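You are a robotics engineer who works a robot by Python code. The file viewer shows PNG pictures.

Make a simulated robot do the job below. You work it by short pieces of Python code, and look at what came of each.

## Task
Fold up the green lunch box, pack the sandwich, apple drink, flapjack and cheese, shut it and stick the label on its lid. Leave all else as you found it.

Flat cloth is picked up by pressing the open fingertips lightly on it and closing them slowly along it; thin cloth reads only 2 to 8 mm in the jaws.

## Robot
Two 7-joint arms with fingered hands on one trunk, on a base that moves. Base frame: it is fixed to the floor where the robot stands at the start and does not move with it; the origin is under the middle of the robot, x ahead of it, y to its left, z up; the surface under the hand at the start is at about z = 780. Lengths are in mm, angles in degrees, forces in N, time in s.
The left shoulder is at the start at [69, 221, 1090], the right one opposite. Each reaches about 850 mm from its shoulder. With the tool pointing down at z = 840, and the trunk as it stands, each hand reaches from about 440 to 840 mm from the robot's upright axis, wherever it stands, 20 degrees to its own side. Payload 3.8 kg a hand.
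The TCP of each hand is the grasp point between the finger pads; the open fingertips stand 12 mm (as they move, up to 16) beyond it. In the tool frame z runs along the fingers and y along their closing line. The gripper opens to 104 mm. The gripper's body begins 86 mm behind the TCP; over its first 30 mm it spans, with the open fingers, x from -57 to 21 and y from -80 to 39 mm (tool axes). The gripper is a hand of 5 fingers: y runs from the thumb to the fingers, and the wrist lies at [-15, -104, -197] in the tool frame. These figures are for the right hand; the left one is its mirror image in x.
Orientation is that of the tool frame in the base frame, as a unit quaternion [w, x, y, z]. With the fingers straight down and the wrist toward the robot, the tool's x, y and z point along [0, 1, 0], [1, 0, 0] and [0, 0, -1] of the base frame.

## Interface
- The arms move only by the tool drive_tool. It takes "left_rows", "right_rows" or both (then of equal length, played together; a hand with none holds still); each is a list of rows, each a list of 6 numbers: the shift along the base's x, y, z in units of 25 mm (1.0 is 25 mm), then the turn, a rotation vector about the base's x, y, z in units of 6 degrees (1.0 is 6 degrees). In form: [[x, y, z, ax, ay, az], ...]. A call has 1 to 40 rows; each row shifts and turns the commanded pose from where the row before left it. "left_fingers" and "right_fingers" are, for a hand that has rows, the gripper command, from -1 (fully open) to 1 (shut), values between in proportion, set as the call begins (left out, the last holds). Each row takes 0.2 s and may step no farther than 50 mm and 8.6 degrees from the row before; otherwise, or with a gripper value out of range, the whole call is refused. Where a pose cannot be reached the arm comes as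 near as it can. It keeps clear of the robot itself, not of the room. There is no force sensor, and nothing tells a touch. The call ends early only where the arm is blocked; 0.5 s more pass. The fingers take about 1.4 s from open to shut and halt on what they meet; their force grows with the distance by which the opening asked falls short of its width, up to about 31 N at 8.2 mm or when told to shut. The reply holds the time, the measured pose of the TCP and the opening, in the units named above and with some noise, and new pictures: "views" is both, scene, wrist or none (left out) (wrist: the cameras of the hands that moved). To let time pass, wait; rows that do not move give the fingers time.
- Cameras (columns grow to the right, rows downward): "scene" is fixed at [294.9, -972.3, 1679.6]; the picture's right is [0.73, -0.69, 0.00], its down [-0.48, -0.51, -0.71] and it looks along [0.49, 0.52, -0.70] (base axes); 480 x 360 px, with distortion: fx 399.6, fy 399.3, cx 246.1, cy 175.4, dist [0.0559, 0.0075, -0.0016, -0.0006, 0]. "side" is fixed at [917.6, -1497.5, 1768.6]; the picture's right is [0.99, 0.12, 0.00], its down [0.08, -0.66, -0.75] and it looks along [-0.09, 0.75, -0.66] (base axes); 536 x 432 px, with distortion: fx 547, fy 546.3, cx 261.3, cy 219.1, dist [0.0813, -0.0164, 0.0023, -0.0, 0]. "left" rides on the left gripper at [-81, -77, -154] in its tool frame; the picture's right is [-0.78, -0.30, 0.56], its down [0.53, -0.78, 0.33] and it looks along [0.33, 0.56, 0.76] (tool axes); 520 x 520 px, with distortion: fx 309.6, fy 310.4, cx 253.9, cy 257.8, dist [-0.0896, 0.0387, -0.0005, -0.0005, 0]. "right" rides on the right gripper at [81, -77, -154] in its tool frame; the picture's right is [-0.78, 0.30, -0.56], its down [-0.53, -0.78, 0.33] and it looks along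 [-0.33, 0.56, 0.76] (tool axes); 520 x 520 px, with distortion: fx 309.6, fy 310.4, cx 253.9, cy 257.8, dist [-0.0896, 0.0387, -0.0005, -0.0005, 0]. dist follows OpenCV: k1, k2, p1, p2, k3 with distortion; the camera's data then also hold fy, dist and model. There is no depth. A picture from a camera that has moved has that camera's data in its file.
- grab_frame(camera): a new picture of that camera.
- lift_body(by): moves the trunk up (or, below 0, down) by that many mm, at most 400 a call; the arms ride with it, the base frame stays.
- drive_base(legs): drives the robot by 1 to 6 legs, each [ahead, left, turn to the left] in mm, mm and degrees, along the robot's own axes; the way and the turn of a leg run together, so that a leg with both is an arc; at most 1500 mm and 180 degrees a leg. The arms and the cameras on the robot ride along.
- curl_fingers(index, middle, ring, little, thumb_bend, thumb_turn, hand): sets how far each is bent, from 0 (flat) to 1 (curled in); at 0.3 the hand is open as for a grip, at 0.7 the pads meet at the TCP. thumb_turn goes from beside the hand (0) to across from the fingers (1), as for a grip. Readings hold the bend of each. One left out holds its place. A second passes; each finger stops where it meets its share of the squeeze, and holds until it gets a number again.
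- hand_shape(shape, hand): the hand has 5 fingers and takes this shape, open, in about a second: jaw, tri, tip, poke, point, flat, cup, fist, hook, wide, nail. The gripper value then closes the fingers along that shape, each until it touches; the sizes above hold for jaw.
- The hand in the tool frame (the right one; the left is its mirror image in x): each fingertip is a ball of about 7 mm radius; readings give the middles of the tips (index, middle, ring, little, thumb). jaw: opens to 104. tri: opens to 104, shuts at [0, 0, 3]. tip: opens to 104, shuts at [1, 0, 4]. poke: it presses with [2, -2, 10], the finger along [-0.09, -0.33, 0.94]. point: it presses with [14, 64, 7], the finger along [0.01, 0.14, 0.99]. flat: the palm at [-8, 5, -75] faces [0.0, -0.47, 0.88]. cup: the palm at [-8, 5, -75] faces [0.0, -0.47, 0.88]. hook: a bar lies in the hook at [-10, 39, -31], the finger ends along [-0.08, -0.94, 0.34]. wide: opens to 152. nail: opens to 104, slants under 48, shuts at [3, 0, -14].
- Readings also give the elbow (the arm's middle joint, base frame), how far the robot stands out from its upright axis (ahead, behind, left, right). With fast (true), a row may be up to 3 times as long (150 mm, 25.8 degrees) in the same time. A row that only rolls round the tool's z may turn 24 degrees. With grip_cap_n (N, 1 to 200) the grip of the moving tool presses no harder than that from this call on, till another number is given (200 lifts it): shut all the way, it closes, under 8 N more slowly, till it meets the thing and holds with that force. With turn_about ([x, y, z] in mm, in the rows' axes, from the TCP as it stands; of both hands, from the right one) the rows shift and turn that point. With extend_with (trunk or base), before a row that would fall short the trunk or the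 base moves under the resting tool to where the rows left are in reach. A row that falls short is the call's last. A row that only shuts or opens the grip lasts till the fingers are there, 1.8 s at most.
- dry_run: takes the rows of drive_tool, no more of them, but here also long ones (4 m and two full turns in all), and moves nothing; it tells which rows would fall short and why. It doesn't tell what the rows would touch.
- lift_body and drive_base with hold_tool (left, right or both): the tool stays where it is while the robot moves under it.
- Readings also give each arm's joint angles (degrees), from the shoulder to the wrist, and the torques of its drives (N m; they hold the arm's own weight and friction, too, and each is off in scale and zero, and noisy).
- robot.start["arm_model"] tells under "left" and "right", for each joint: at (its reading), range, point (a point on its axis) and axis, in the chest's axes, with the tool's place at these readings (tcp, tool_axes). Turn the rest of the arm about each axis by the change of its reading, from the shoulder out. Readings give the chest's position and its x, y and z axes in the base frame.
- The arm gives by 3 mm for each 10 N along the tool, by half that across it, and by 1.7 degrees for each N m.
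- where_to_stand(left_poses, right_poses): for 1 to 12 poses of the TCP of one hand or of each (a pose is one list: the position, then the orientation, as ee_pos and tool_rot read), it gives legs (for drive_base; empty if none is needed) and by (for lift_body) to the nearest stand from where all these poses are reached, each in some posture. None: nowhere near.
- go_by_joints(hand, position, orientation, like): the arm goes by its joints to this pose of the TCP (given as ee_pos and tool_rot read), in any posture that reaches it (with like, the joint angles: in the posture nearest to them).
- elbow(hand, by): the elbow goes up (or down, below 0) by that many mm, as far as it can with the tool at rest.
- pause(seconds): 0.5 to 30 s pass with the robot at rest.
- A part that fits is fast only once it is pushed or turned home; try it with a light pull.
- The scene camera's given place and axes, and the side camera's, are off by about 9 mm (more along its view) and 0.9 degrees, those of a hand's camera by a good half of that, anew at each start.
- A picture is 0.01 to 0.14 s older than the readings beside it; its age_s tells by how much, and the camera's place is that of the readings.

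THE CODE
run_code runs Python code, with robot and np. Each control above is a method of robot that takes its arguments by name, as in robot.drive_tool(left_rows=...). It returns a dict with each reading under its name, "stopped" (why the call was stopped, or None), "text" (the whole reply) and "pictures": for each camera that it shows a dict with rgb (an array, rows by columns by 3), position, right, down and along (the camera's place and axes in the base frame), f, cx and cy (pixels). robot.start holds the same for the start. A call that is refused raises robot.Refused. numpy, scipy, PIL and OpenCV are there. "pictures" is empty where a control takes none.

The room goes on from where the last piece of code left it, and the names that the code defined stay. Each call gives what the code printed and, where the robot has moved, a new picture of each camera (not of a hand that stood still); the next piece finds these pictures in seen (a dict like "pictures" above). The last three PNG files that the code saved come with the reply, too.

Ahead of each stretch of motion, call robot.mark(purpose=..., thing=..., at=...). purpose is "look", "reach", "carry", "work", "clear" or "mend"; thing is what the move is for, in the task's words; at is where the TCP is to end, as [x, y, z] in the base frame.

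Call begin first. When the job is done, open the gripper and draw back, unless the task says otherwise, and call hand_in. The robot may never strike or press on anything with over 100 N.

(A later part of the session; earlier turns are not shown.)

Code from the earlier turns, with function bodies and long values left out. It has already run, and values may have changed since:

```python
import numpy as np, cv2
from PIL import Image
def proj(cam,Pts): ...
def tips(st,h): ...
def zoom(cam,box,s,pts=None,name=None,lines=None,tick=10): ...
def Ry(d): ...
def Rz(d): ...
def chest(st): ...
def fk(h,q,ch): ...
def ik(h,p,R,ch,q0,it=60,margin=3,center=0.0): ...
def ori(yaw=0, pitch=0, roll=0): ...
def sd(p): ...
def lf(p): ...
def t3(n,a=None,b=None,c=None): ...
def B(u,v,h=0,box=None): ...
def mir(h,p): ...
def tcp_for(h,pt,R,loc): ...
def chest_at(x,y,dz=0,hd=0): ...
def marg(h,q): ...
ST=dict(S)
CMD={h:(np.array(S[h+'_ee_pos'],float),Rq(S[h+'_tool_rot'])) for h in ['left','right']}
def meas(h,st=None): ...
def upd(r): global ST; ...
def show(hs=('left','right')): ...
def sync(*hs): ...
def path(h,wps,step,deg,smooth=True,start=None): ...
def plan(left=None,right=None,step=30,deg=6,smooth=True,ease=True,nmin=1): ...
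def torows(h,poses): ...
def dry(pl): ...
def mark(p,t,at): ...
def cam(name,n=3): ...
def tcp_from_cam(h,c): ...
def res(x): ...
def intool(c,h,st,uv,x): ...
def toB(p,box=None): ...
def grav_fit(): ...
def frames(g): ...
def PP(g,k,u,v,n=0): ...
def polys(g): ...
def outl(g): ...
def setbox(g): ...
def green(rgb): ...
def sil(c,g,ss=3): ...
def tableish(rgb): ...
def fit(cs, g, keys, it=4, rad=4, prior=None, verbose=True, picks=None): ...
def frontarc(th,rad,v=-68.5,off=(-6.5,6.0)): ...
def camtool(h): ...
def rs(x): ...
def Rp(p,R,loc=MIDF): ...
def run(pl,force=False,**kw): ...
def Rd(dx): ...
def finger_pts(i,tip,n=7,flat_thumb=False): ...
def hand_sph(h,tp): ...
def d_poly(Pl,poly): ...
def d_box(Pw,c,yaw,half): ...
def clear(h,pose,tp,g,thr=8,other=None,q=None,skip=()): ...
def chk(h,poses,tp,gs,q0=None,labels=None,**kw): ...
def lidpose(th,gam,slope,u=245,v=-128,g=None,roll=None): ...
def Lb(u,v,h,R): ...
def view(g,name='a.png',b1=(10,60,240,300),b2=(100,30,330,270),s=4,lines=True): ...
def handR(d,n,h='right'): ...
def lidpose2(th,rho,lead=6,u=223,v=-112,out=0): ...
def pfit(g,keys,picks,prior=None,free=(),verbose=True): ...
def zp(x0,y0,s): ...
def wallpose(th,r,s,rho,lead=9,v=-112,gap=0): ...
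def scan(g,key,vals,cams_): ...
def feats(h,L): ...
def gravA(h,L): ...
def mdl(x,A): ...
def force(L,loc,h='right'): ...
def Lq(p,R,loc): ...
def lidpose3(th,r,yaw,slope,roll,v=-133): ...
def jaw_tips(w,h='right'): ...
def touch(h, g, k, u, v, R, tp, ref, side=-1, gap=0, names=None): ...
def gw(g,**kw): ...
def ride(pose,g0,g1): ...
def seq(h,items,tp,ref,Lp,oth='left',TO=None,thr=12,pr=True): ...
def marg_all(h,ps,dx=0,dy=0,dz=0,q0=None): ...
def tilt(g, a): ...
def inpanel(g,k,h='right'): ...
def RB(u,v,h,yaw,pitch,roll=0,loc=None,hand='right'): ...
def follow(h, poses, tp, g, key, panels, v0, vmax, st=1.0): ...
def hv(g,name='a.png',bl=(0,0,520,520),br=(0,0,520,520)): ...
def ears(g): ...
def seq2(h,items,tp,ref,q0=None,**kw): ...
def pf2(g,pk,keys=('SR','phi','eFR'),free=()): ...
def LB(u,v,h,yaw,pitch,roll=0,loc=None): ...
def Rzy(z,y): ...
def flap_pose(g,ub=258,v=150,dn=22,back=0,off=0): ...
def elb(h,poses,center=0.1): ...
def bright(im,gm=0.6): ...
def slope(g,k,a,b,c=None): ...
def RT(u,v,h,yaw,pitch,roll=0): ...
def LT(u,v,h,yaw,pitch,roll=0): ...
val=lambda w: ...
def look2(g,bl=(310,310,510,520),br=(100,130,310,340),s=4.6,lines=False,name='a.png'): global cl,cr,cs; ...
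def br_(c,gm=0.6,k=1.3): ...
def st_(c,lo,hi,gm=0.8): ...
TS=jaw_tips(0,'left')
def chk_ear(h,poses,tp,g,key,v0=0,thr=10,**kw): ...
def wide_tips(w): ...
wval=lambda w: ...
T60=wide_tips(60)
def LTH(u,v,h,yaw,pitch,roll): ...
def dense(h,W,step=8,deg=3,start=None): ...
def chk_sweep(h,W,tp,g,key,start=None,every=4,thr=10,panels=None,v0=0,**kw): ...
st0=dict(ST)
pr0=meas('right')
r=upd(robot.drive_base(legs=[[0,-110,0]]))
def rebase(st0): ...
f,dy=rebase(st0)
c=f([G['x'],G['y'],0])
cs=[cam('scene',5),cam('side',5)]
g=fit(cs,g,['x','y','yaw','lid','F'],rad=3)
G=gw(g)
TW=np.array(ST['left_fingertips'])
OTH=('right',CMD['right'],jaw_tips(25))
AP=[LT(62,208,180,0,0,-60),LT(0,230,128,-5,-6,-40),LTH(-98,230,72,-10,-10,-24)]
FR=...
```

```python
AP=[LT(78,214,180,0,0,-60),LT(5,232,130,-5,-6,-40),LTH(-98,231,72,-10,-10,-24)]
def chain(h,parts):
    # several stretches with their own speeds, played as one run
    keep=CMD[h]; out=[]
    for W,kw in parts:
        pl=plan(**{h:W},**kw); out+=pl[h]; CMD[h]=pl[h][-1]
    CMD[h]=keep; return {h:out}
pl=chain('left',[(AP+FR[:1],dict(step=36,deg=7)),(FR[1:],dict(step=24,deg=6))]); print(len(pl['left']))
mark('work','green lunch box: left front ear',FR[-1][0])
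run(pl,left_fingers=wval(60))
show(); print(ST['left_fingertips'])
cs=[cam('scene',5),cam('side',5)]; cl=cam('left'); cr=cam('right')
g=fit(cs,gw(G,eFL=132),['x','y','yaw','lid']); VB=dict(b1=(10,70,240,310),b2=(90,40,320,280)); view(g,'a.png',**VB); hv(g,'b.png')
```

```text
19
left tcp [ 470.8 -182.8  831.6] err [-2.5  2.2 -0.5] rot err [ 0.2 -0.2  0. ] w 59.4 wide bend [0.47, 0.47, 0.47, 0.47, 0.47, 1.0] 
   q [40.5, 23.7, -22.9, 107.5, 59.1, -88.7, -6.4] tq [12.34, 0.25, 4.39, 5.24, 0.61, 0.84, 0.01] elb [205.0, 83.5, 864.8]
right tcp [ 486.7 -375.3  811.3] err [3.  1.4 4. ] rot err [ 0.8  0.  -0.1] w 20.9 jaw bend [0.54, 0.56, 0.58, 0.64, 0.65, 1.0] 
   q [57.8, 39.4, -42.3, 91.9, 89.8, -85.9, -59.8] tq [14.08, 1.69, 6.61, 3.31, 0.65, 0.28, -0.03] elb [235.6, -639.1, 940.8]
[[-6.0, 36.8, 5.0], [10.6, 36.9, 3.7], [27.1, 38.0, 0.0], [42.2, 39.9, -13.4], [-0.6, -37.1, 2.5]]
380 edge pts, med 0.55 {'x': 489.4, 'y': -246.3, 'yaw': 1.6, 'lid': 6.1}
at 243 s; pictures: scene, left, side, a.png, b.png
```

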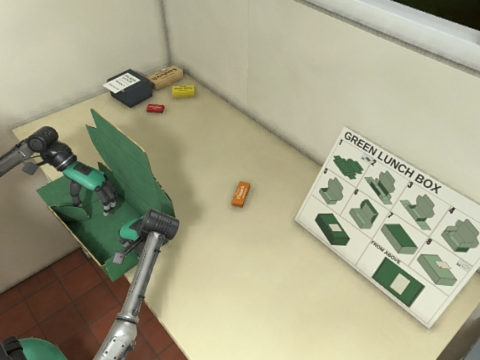

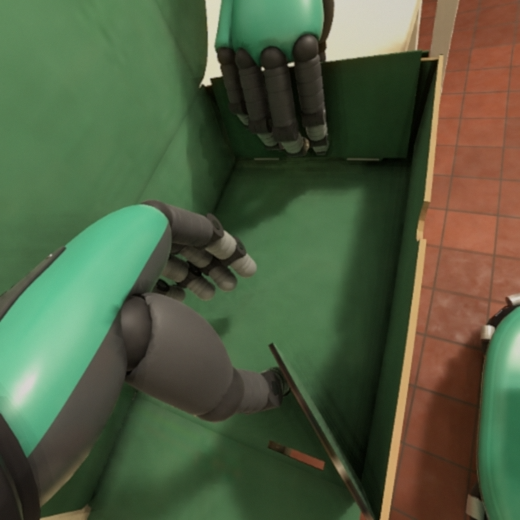

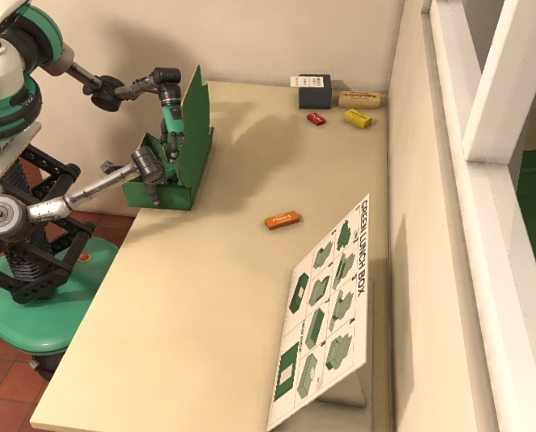

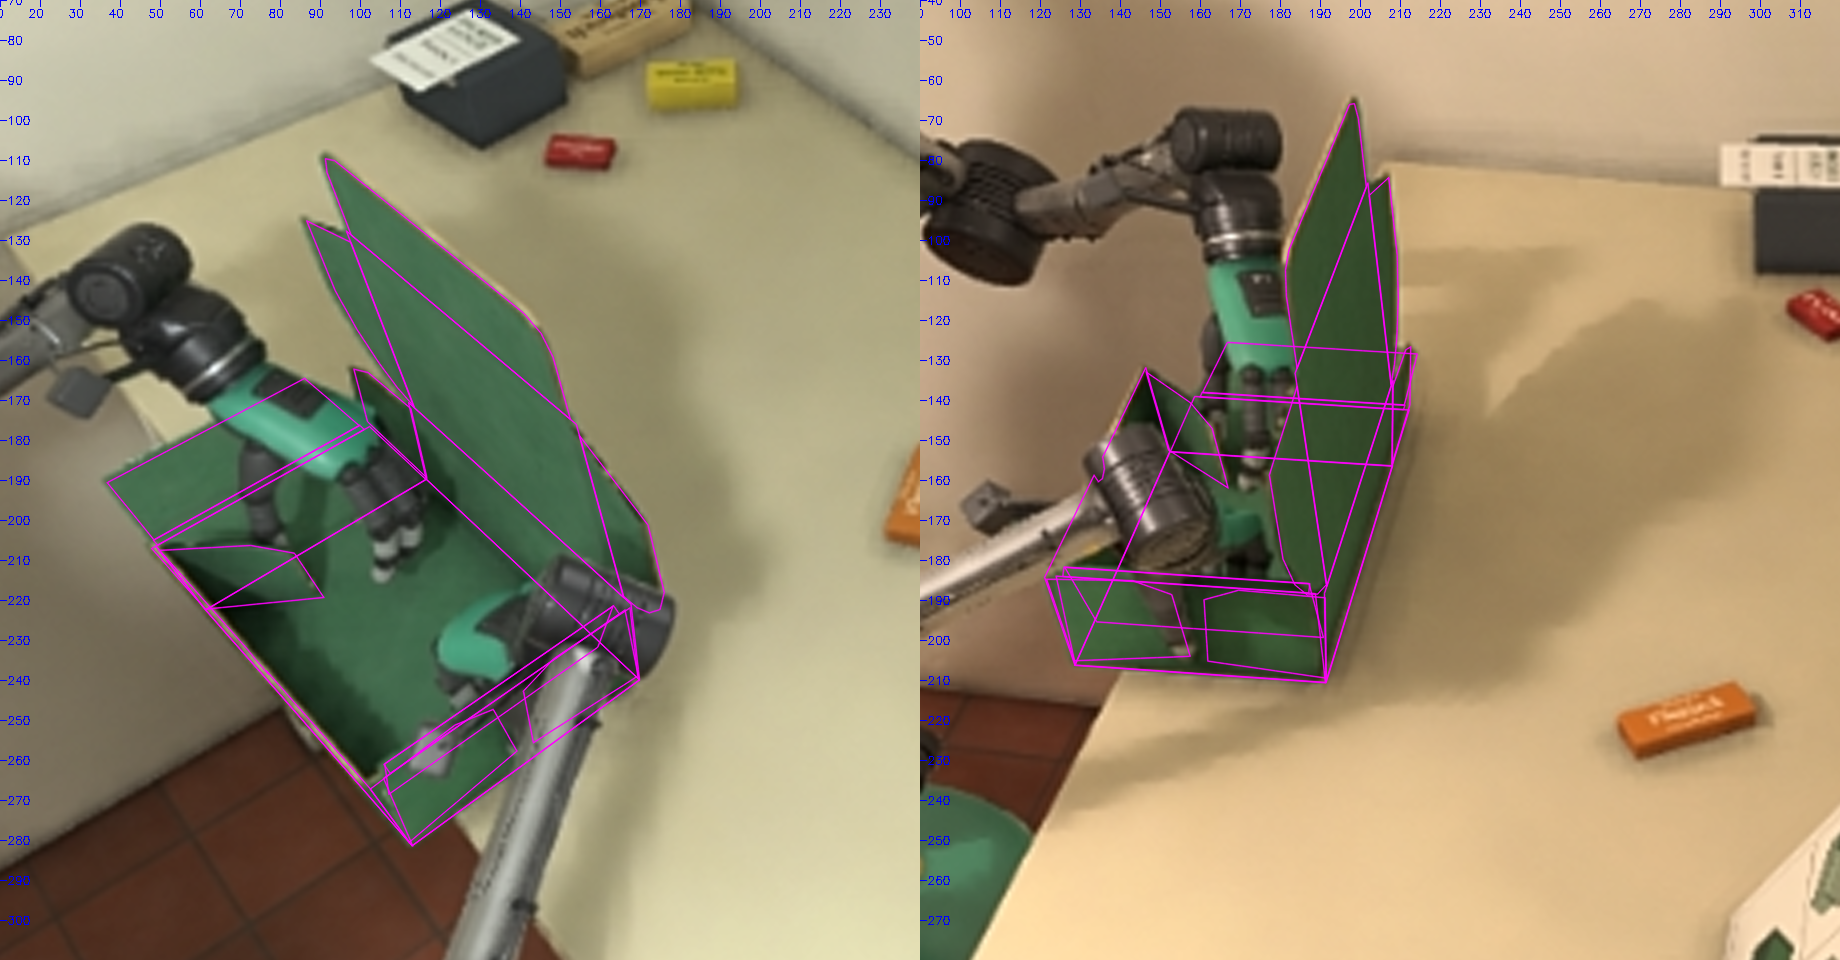

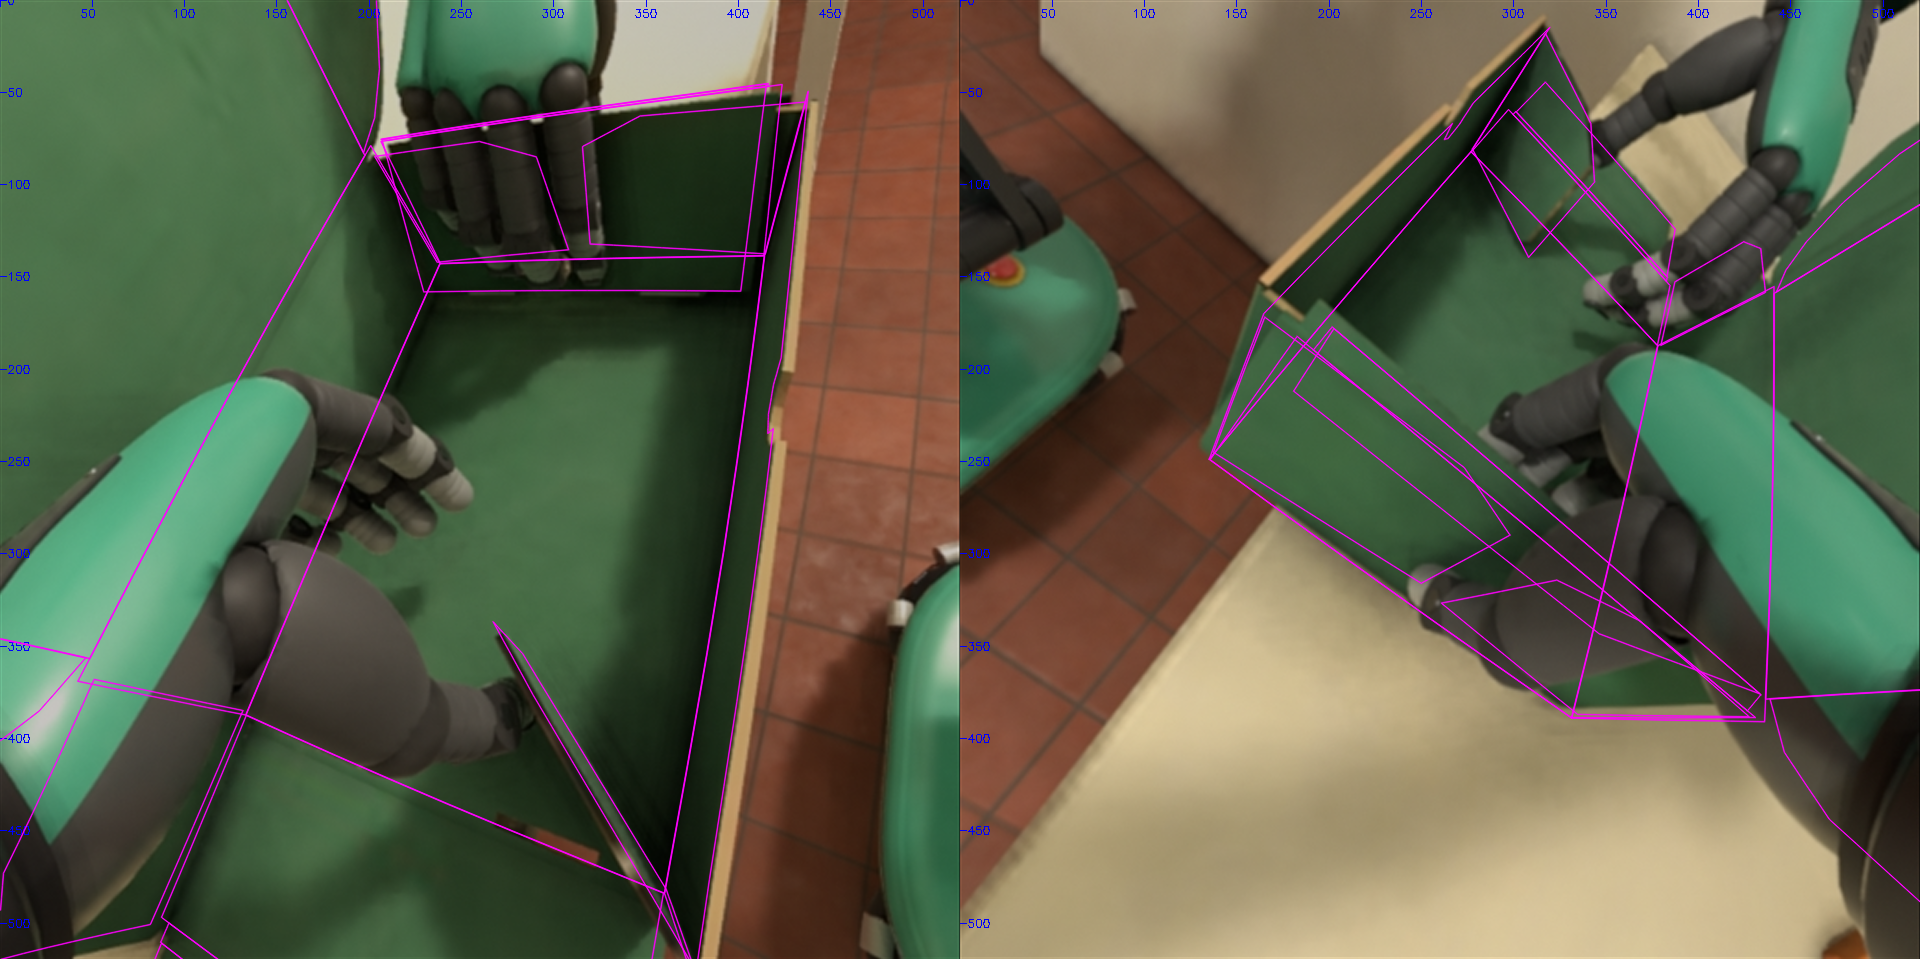

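```python
G=gw(g); setbox(G)
cl=cam('left',14)
a=zoom(st_(cl,5,100,0.7),(190,35,460,195),7,tick=10)
Image.fromarray(a).save('a.png'); print(toB(cl['position']).round(0))
for nm,P_ in [('base corner F',B(-86.6,-127.8,2.7)),('base corner K',B(86.6,-127.8,2.7)),('slot F',B(-45.5,-124,2.7)),
              ('tabF floor -100',B(-45.5,-100,2.7)),('tabF floor -110',B(-45.5,-110,2.7)),('tabF -103 h9',B(-45.5,-103,9)),('top F',B(-83,-131,81.5)),('top K',B(83,-131,81.5)),('F top',PP(G,'F',-164.3,-130.6))]:
    print(nm,proj(cl,P_).round(1))
print(proj(cl,tips(ST,'right')).round(1))
```

```text
[-90.  97. 216.]
base corner F [412.2 139.6]
base corner K [237.8 143.6]
slot F [362.8 143.3]
tabF floor -100 [358.4 163.3]
tabF floor -110 [360.3 154.8]
tabF -103 h9 [358.5 155.5]
top F [416.   45.8]
top K [209.3  75.3]
F top [437.5  49.2]
[[321.5 140.7]
 [301.7 139.4]
 [282.  138.1]
 [263.3 123.8]
 [321.2 108.8]]
at 243 s; pictures: a.png
```

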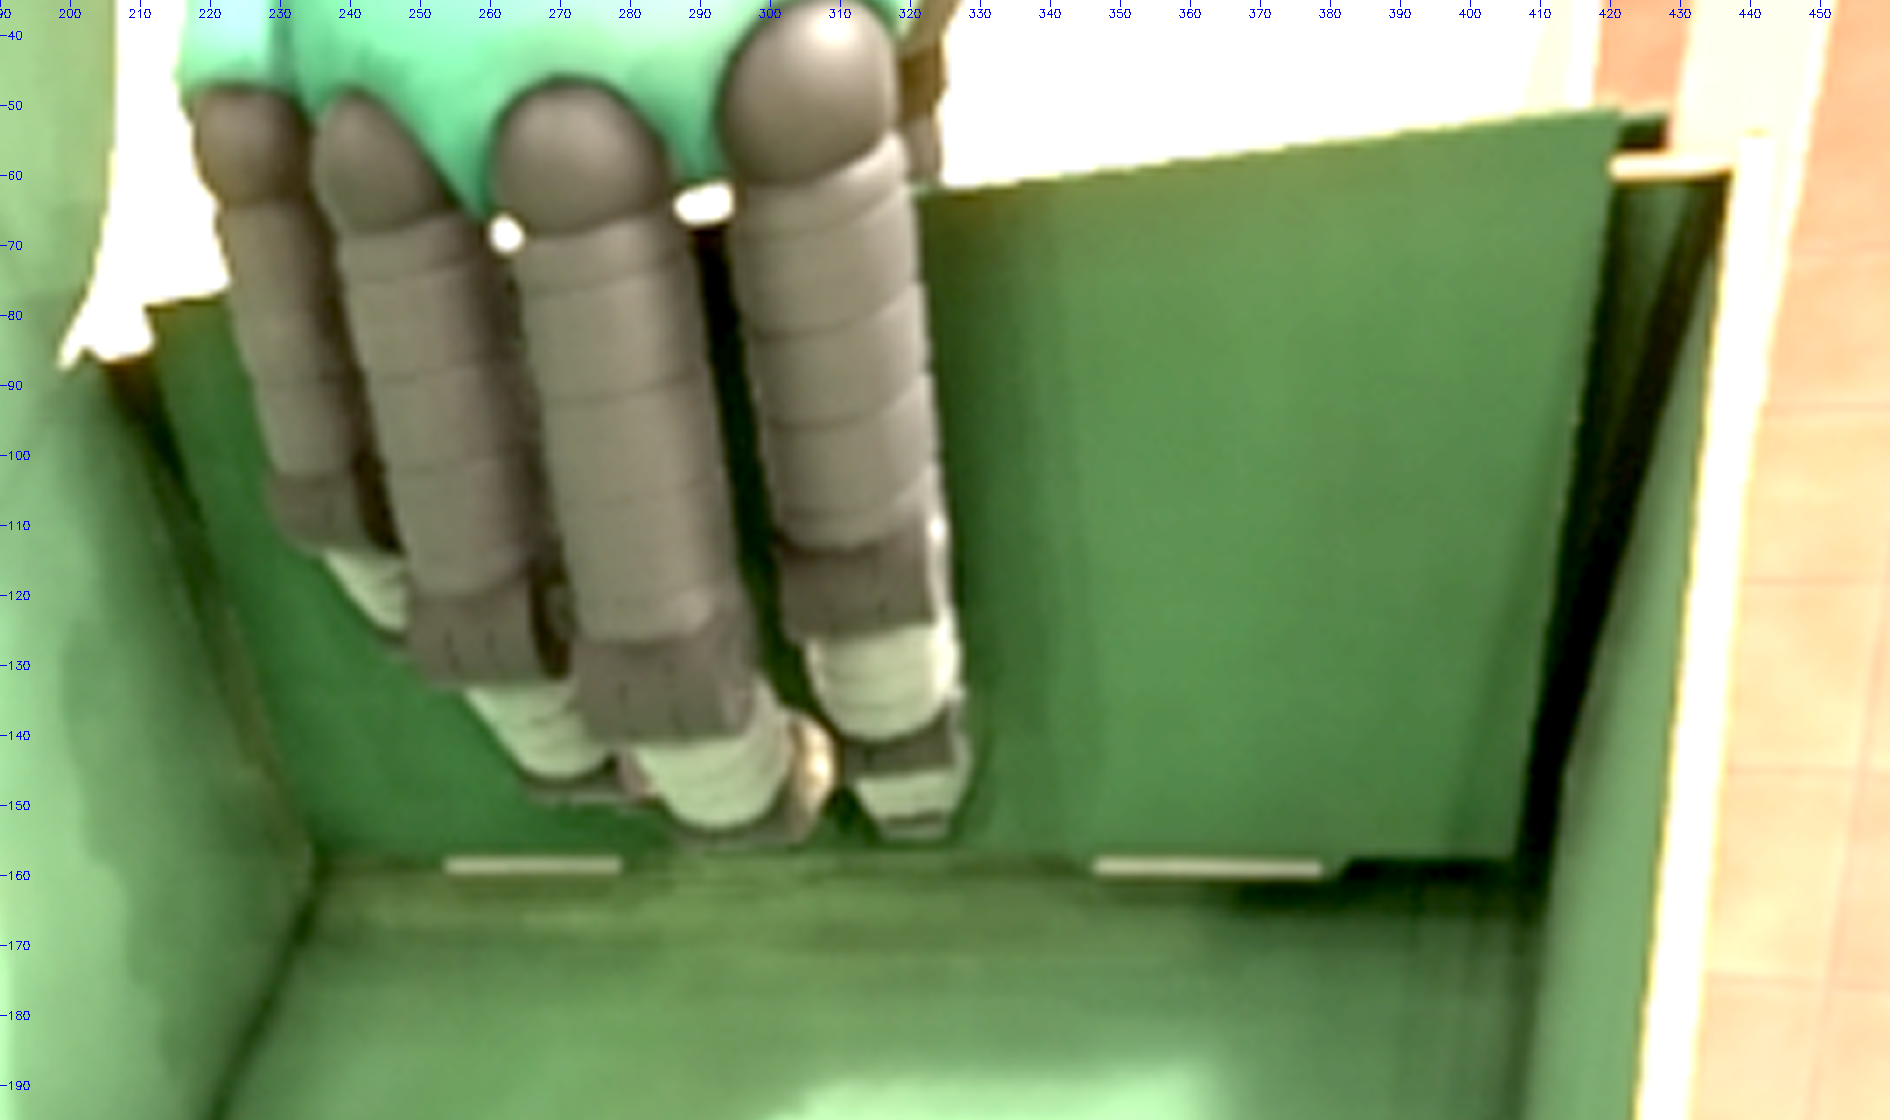

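```python
G=gw(G,eFL=77,IR=108)
TR1=[LT(-4,100,78,-44,0,-18),LT(18,168,102,-24,0,-28),LT(72,224,92,-6,0,-38),LT(126,220,68,0,0,-38),LT(130,204,50,0,0,-38)]
BK=[LT(100,199,48,0,0,-38),LT(72,186,47,0,0,-38),LT(50,162,46,0,0,-38),LT(37,136,46,0,0,-38),LT(32,114,46,0,2,-38),LT(30,103,46,0,4,-38)]
chk_sweep('left',TR1+BK,TS,G,'eKL',other=OTH,thr=16); print(elb('left',TR1+BK))
```

```text
0[eKL lit3 180,87,45 d55][-12.  71.  60.] ok m30(j6) 
0[eKL lit4 183,108,43 d42][-7. 91. 73.] ok m33(j6) 
0[eKL lit5 183,133,42 d37][ -1. 111.  83.] ok m35(j4) 
0[eKL lit6 183,161,43 d39][  5. 133.  93.] ok m34(j4) dL/palm:13
0[eKL ring5 191,169,38 d40][ 12. 155. 100.] ok m34(j4) dL/palm:15
0[eKL ring6 182,193,37 d35][ 22. 176. 102.] ok m35(j4) dL/mid3:12
0[eKL mid6 184,202,27 d31][ 37. 198. 100.] ok m38(j4) dL/idx3:14
0[eKL mid7 174,222,20 d27][ 55. 217.  96.] ok m41(j4) 
0[eKL mid8 167,229,12 d22][ 74. 224.  92.] ok m44(j4) 
0[eKL th8 168,221,3 d15][ 98. 223.  84.] ok m49(j4) 
0[eKL th7 165,224,-11 d16][121. 221.  73.] ok m53(j4) 
0[eKL th6 156,220,-11 d7][129. 211.  56.] ok m55(j4) 
5[eKL th6 149,210,-10 d0][120. 201.  49.] ok m53(j4) 
25[eKL th6 146,209,-11 d1][ 93. 197.  48.] ok m45(j4) 
42[eKL th6 144,208,-11 d0][ 72. 186.  47.] ok m39(j4) 
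60[eKL th7 134,197,-11 d1][ 55. 169.  46.] ok m35(j4) 
85[eKL idx8 130,171,-9 d0][ 42. 149.  46.] ok m31(j4) dL/idx2:13
112[eKL idx7 135,169,-9 d0][ 35. 126.  46.] ok m28(j4) K/mid5:15 eFL/th4:6 dL/idx3:15
135[eKL idx6 143,174,-9 d0][ 30. 103.  46.] ok m25(j4) K/mid4:14 eFL/th3:11
122/889(m29) 165/904(m35) 172/903(m44) 152/903(m51) 145/899(m54) 160/895(m47) 171/894(m39) 173/892(m33) 169/888(m30) 162/881(m27) 158/876(m25)
at 243 s; pictures: none, as the robot has not moved
```

```python
BK[-1]=LT(30,105,46,0,4,-38)
pl=chain('left',[(TR1,dict(step=34,deg=7)),(BK,dict(step=24,deg=6))]); print(len(pl['left']))
mark('work','green lunch box: left back ear',BK[-1][0])
run(pl,left_fingers=wval(2))
show(); print(ST['left_fingertips'])
cs=[cam('scene',5),cam('side',5)]; cl=cam('left'); cr=cam('right')
g=fit(cs,gw(G,eKL=132),['x','y','yaw','lid']); view(g,'a.png',**VB); hv(g,'b.png')
```

```text
19
left tcp [ 514.1 -142.1  821.9] err [-2.4 -1.6 -3.4] rot err [ 0.4  0.1 -0.2] w 0.2 wide bend [0.7, 0.71, 0.71, 0.71, 0.7, 1.0] 
   q [18.5, 16.7, -6.8, 118.5, 35.3, -70.2, 33.9] tq [9.68, 0.91, 2.47, 6.7, 0.25, 1.2, 0.01] elb [107.7, 59.8, 814.4]
right tcp [ 486.5 -375.3  811.3] err [2.8 1.4 4. ] rot err [ 0.7 -0.2  0.2] w 20.5 jaw bend [0.54, 0.56, 0.58, 0.64, 0.66, 1.0] 
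   q [57.8, 39.4, -42.2, 92.0, 89.9, -86.0, -59.9] tq [14.09, 1.81, 6.81, 3.33, 0.6, 0.47, 0.06] elb [235.6, -639.1, 940.8]
[[-5.3, 6.9, 3.3], [11.1, 3.2, 4.2], [26.3, 3.5, -0.7], [42.0, 5.1, -11.6], [-0.5, -1.5, 2.0]]
379 edge pts, med 0.47 {'x': 489.1, 'y': -245.6, 'yaw': 2.1, 'lid': 5.9}
at 248 s; pictures: scene, left, side, a.png, b.png
```

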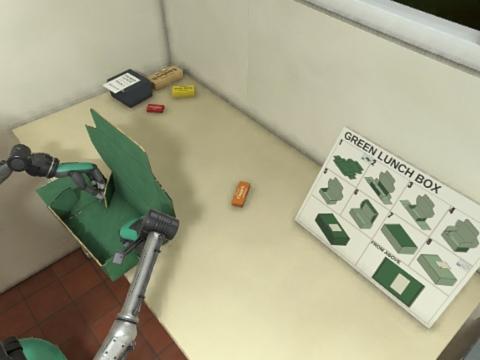

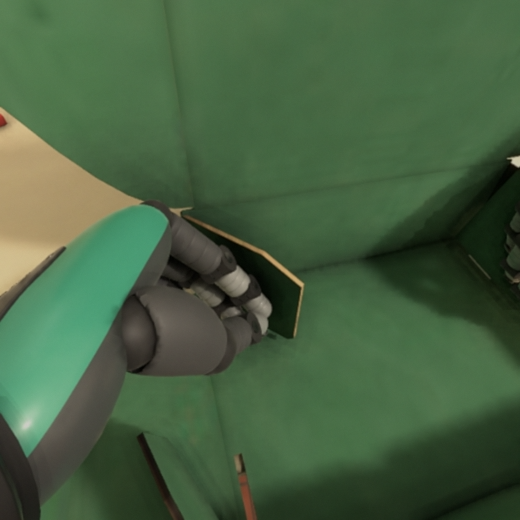

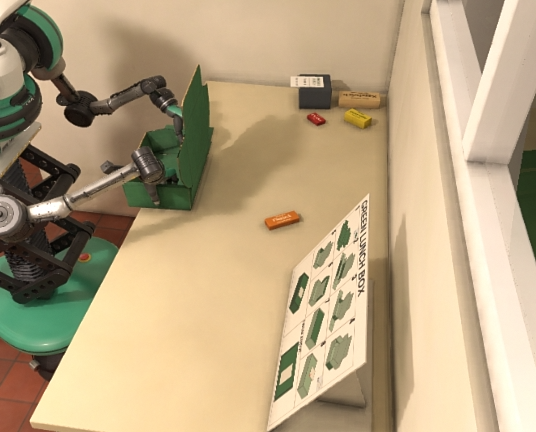

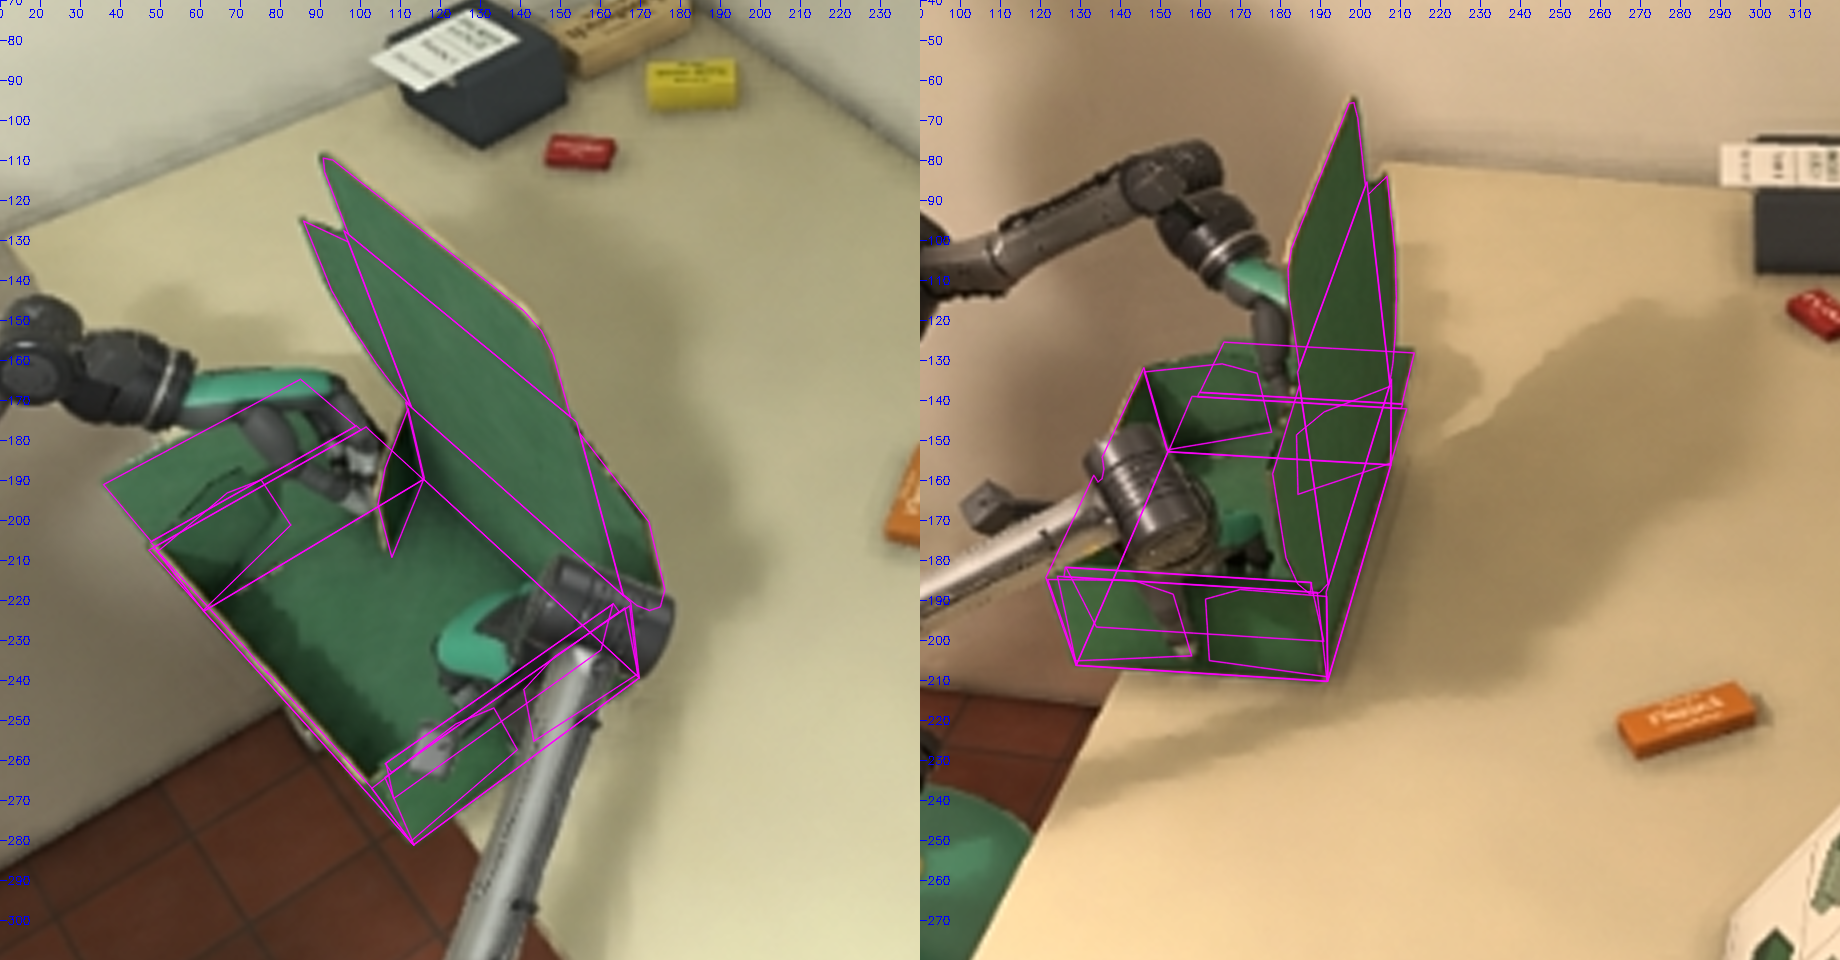

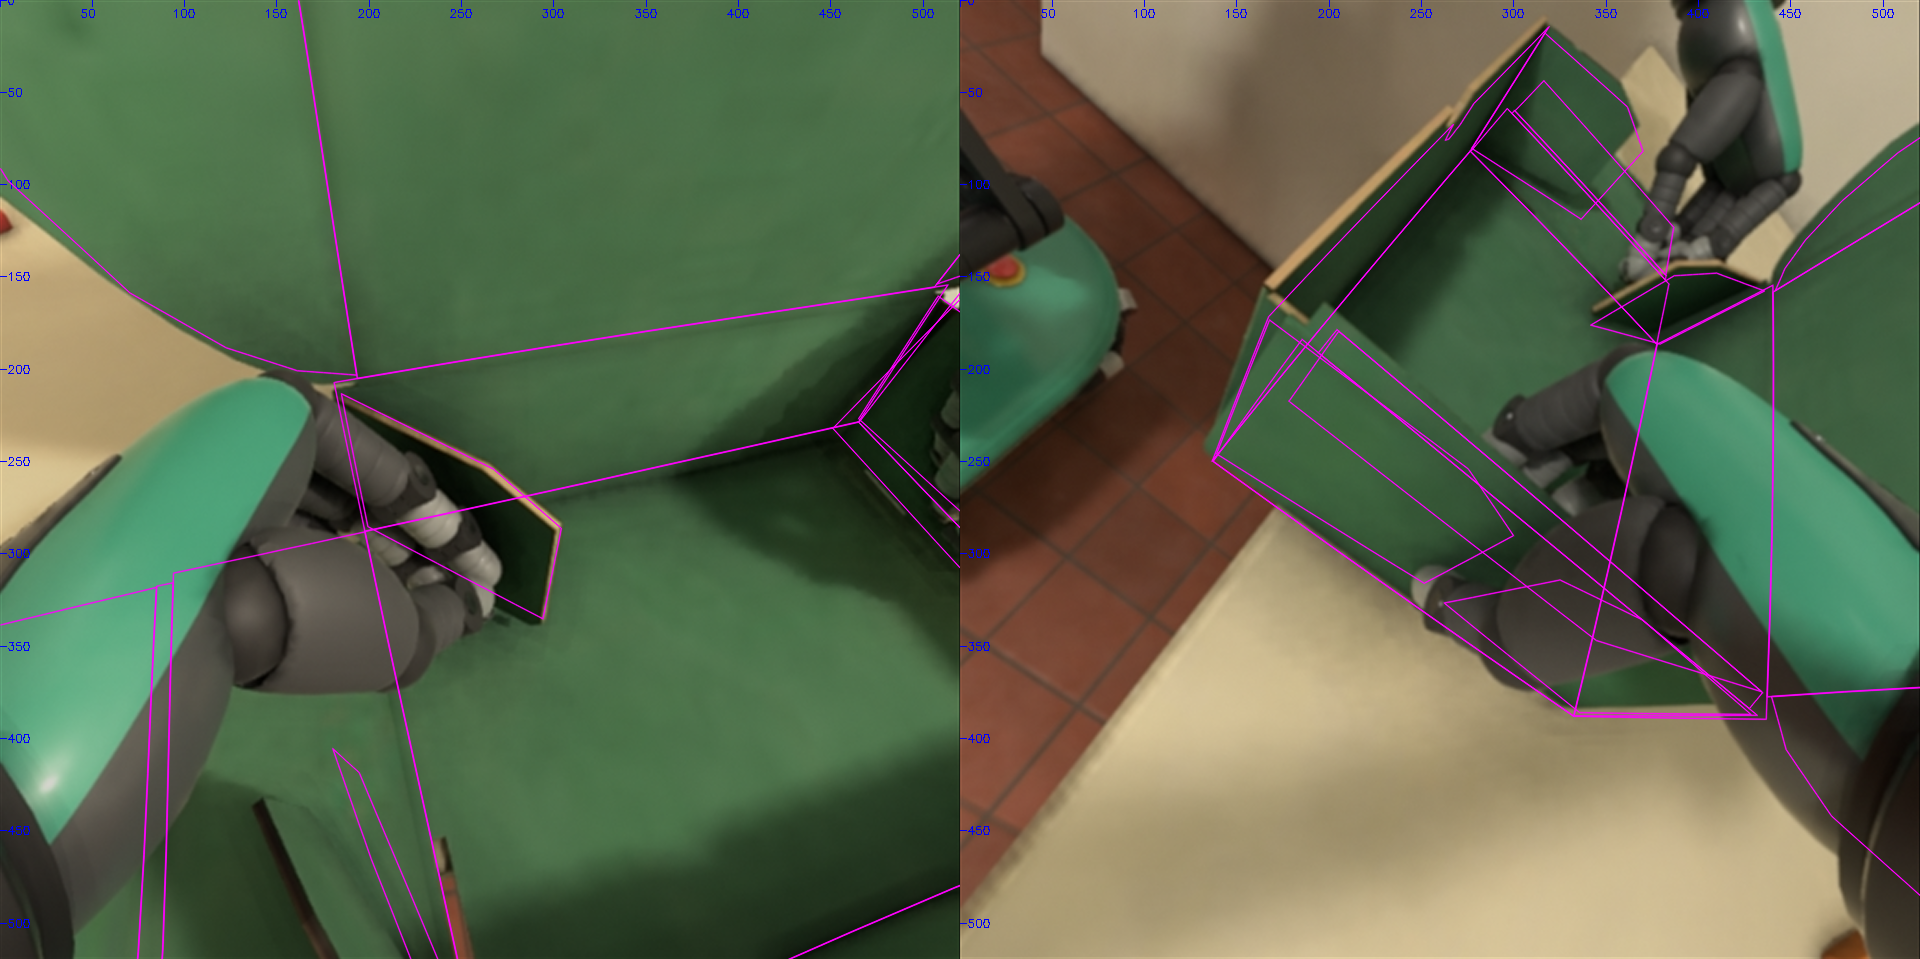

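```python
G=gw(g); setbox(G)
for e in (55,60,65): print(e,proj(cl,PP(gw(G,eFL=e),'eFL',-145.2,211.5)).round(0))
G=gw(G,eFL=60,eKL=75)
TW=np.array([[ -7.5,83.2,-15.4],[11.2,83.,-12.6],[27.2,84.,-17.5],[45.7,77.5,-38.4],[-0.4,-84.2,-15.4]])
def wide_tips(w):
    if w<=104: return jaw_tips(w,'left')
    f=(w-104)/(152-104); t=jaw_tips(104,'left')*(1-f)+TW*f; t[:,2]+=4*f*(1-f)*1.5; return t
RE=[LT(35,130,48,0,2,-38),LT(42,158,56,0,0,-36),LT(34,172,84,0,0,-28),LT(5,160,108,0,2,-16)]
chk('left',dense('left',RE,20,6),TS,G,thr=12,other=OTH)
for u0,v0,h0,pt in ((-37,122,66,6),(-37,122,64,6),(-38,122,65,7)):
    gp=LT(u0,v0,h0,3,pt,0); print((u0,v0,h0,pt),np.array([toB(gp[0]+gp[1]@t) for t in TW]).round(0).tolist()); chk('left',[gp],TW,G,thr=25,other=OTH)
```

```text
55 [111. 460.]
60 [126. 444.]
65 [142. 431.]
0 ok m26(j4) eKL/mid6:-7
1 ok m28(j4) eKL/th6:-10
2 ok m30(j4) eKL/idx8:1
3 ok m28(j4) eKL/idx8:10 dL/idx2:12
4 ok m25(j4) 
5 ok m20(j4) 
6 ok m16(j4) 
(-37, 122, 66, 6) [[44.0, 119.0, 90.0], [44.0, 137.0, 87.0], [43.0, 153.0, 92.0], [34.0, 171.0, 112.0], [-122.0, 117.0, 73.0]]
0 ok m9(j4) F/th8:17 eFL/th8:20 eKL/mid8:4
(-37, 122, 64, 6) [[44.0, 119.0, 88.0], [44.0, 137.0, 85.0], [43.0, 153.0, 90.0], [34.0, 171.0, 110.0], [-122.0, 117.0, 71.0]]
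0 ok m9(j4) F/th7:17 eFL/th8:20 eKL/mid8:2
(-38, 122, 65, 7) [[43.0, 119.0, 90.0], [42.0, 137.0, 88.0], [42.0, 153.0, 93.0], [32.0, 171.0, 113.0], [-123.0, 117.0, 70.0]]
0 ok m9(j4) F/th7:19 eFL/th8:21 eKL/mid8:5
at 248 s; pictures: none, as the robot has not moved
```

```python
G=gw(G,eFL=65,eKL=76)
GP=LT(-27,123,65,3,6,0)
RE=[LT(35,130,48,0,2,-38),LT(42,158,56,0,0,-36),LT(34,170,84,0,0,-28),LT(2,154,104,0,2,-16)]
W=[LT(-20,134,98,2,5,-5),LT(-27,124,84,3,6,0),GP]
chk('left',dense('left',W,15,6,start=RE[-1]),TW,G,thr=14,other=OTH)
mark('clear','green lunch box: left back ear',RE[-1][0])
run(plan(left=RE,step=28,deg=7))
mark('reach','green lunch box: front wall and back ear',GP[0])
run(plan(left=W,step=9,deg=4),left_fingers=-1)
show(); print(ST['left_fingertips']); print(np.array([toB(t) for t in tips(ST,'left')]).round(0))
cs=[cam('scene',5),cam('side',5)]; cl=cam('left'); cr=cam('right')
g=fit(cs,G,['x','y','yaw','lid']); view(g,'a.png',**VB); hv(g,'b.png',br=(230,0,480,250))
```

```text
0 ok m12(j4) dL/idx8:11
1 ok m11(j4) 
2 ok m10(j4) 
3 ok m11(j4) F/th8:9 eFL/th8:13
4 ok m11(j4) F/th8:7 eFL/th8:11 eKL/mid8:2
left tcp [ 454.3 -125.1  846.5] err [-3.3 -1.4  2.2] rot err [-0.   1.1 -0.4] w 151.7 wide bend [0.14, 0.16, 0.12, 0.0, 0.0, 1.0] 
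   q [33.4, 28.2, -32.5, 132.1, 8.4, -101.5, 45.7] tq [7.48, 1.32, 3.02, 1.47, -0.64, 0.63, -0.06] elb [170.8, 99.0, 853.6]
right tcp [ 486.8 -374.1  812.2] err [3.1 2.6 4.9] rot err [ 0.8 -0.4  0.1] w 19.9 jaw bend [0.55, 0.56, 0.58, 0.64, 0.66, 1.0] 
   q [57.7, 39.5, -42.2, 92.2, 89.8, -85.8, -60.0] tq [13.1, 2.52, 6.17, 3.15, 0.43, 0.19, 0.09] elb [231.2, -637.1, 940.6]
[[-6.3, 81.2, -13.5], [11.0, 83.7, -12.5], [26.2, 84.3, -18.1], [45.8, 78.2, -37.5], [1.0, -83.9, -16.0]]
[[  50.  119.   88.]
 [  51.  136.   87.]
 [  51.  152.   93.]
 [  42.  171.  111.]
 [-115.  119.   76.]]
358 edge pts, med 0.61 {'x': 485.9, 'y': -244.4, 'yaw': 2.3, 'lid': 7.8}
at 252 s; pictures: scene, left, side, a.png, b.png
```

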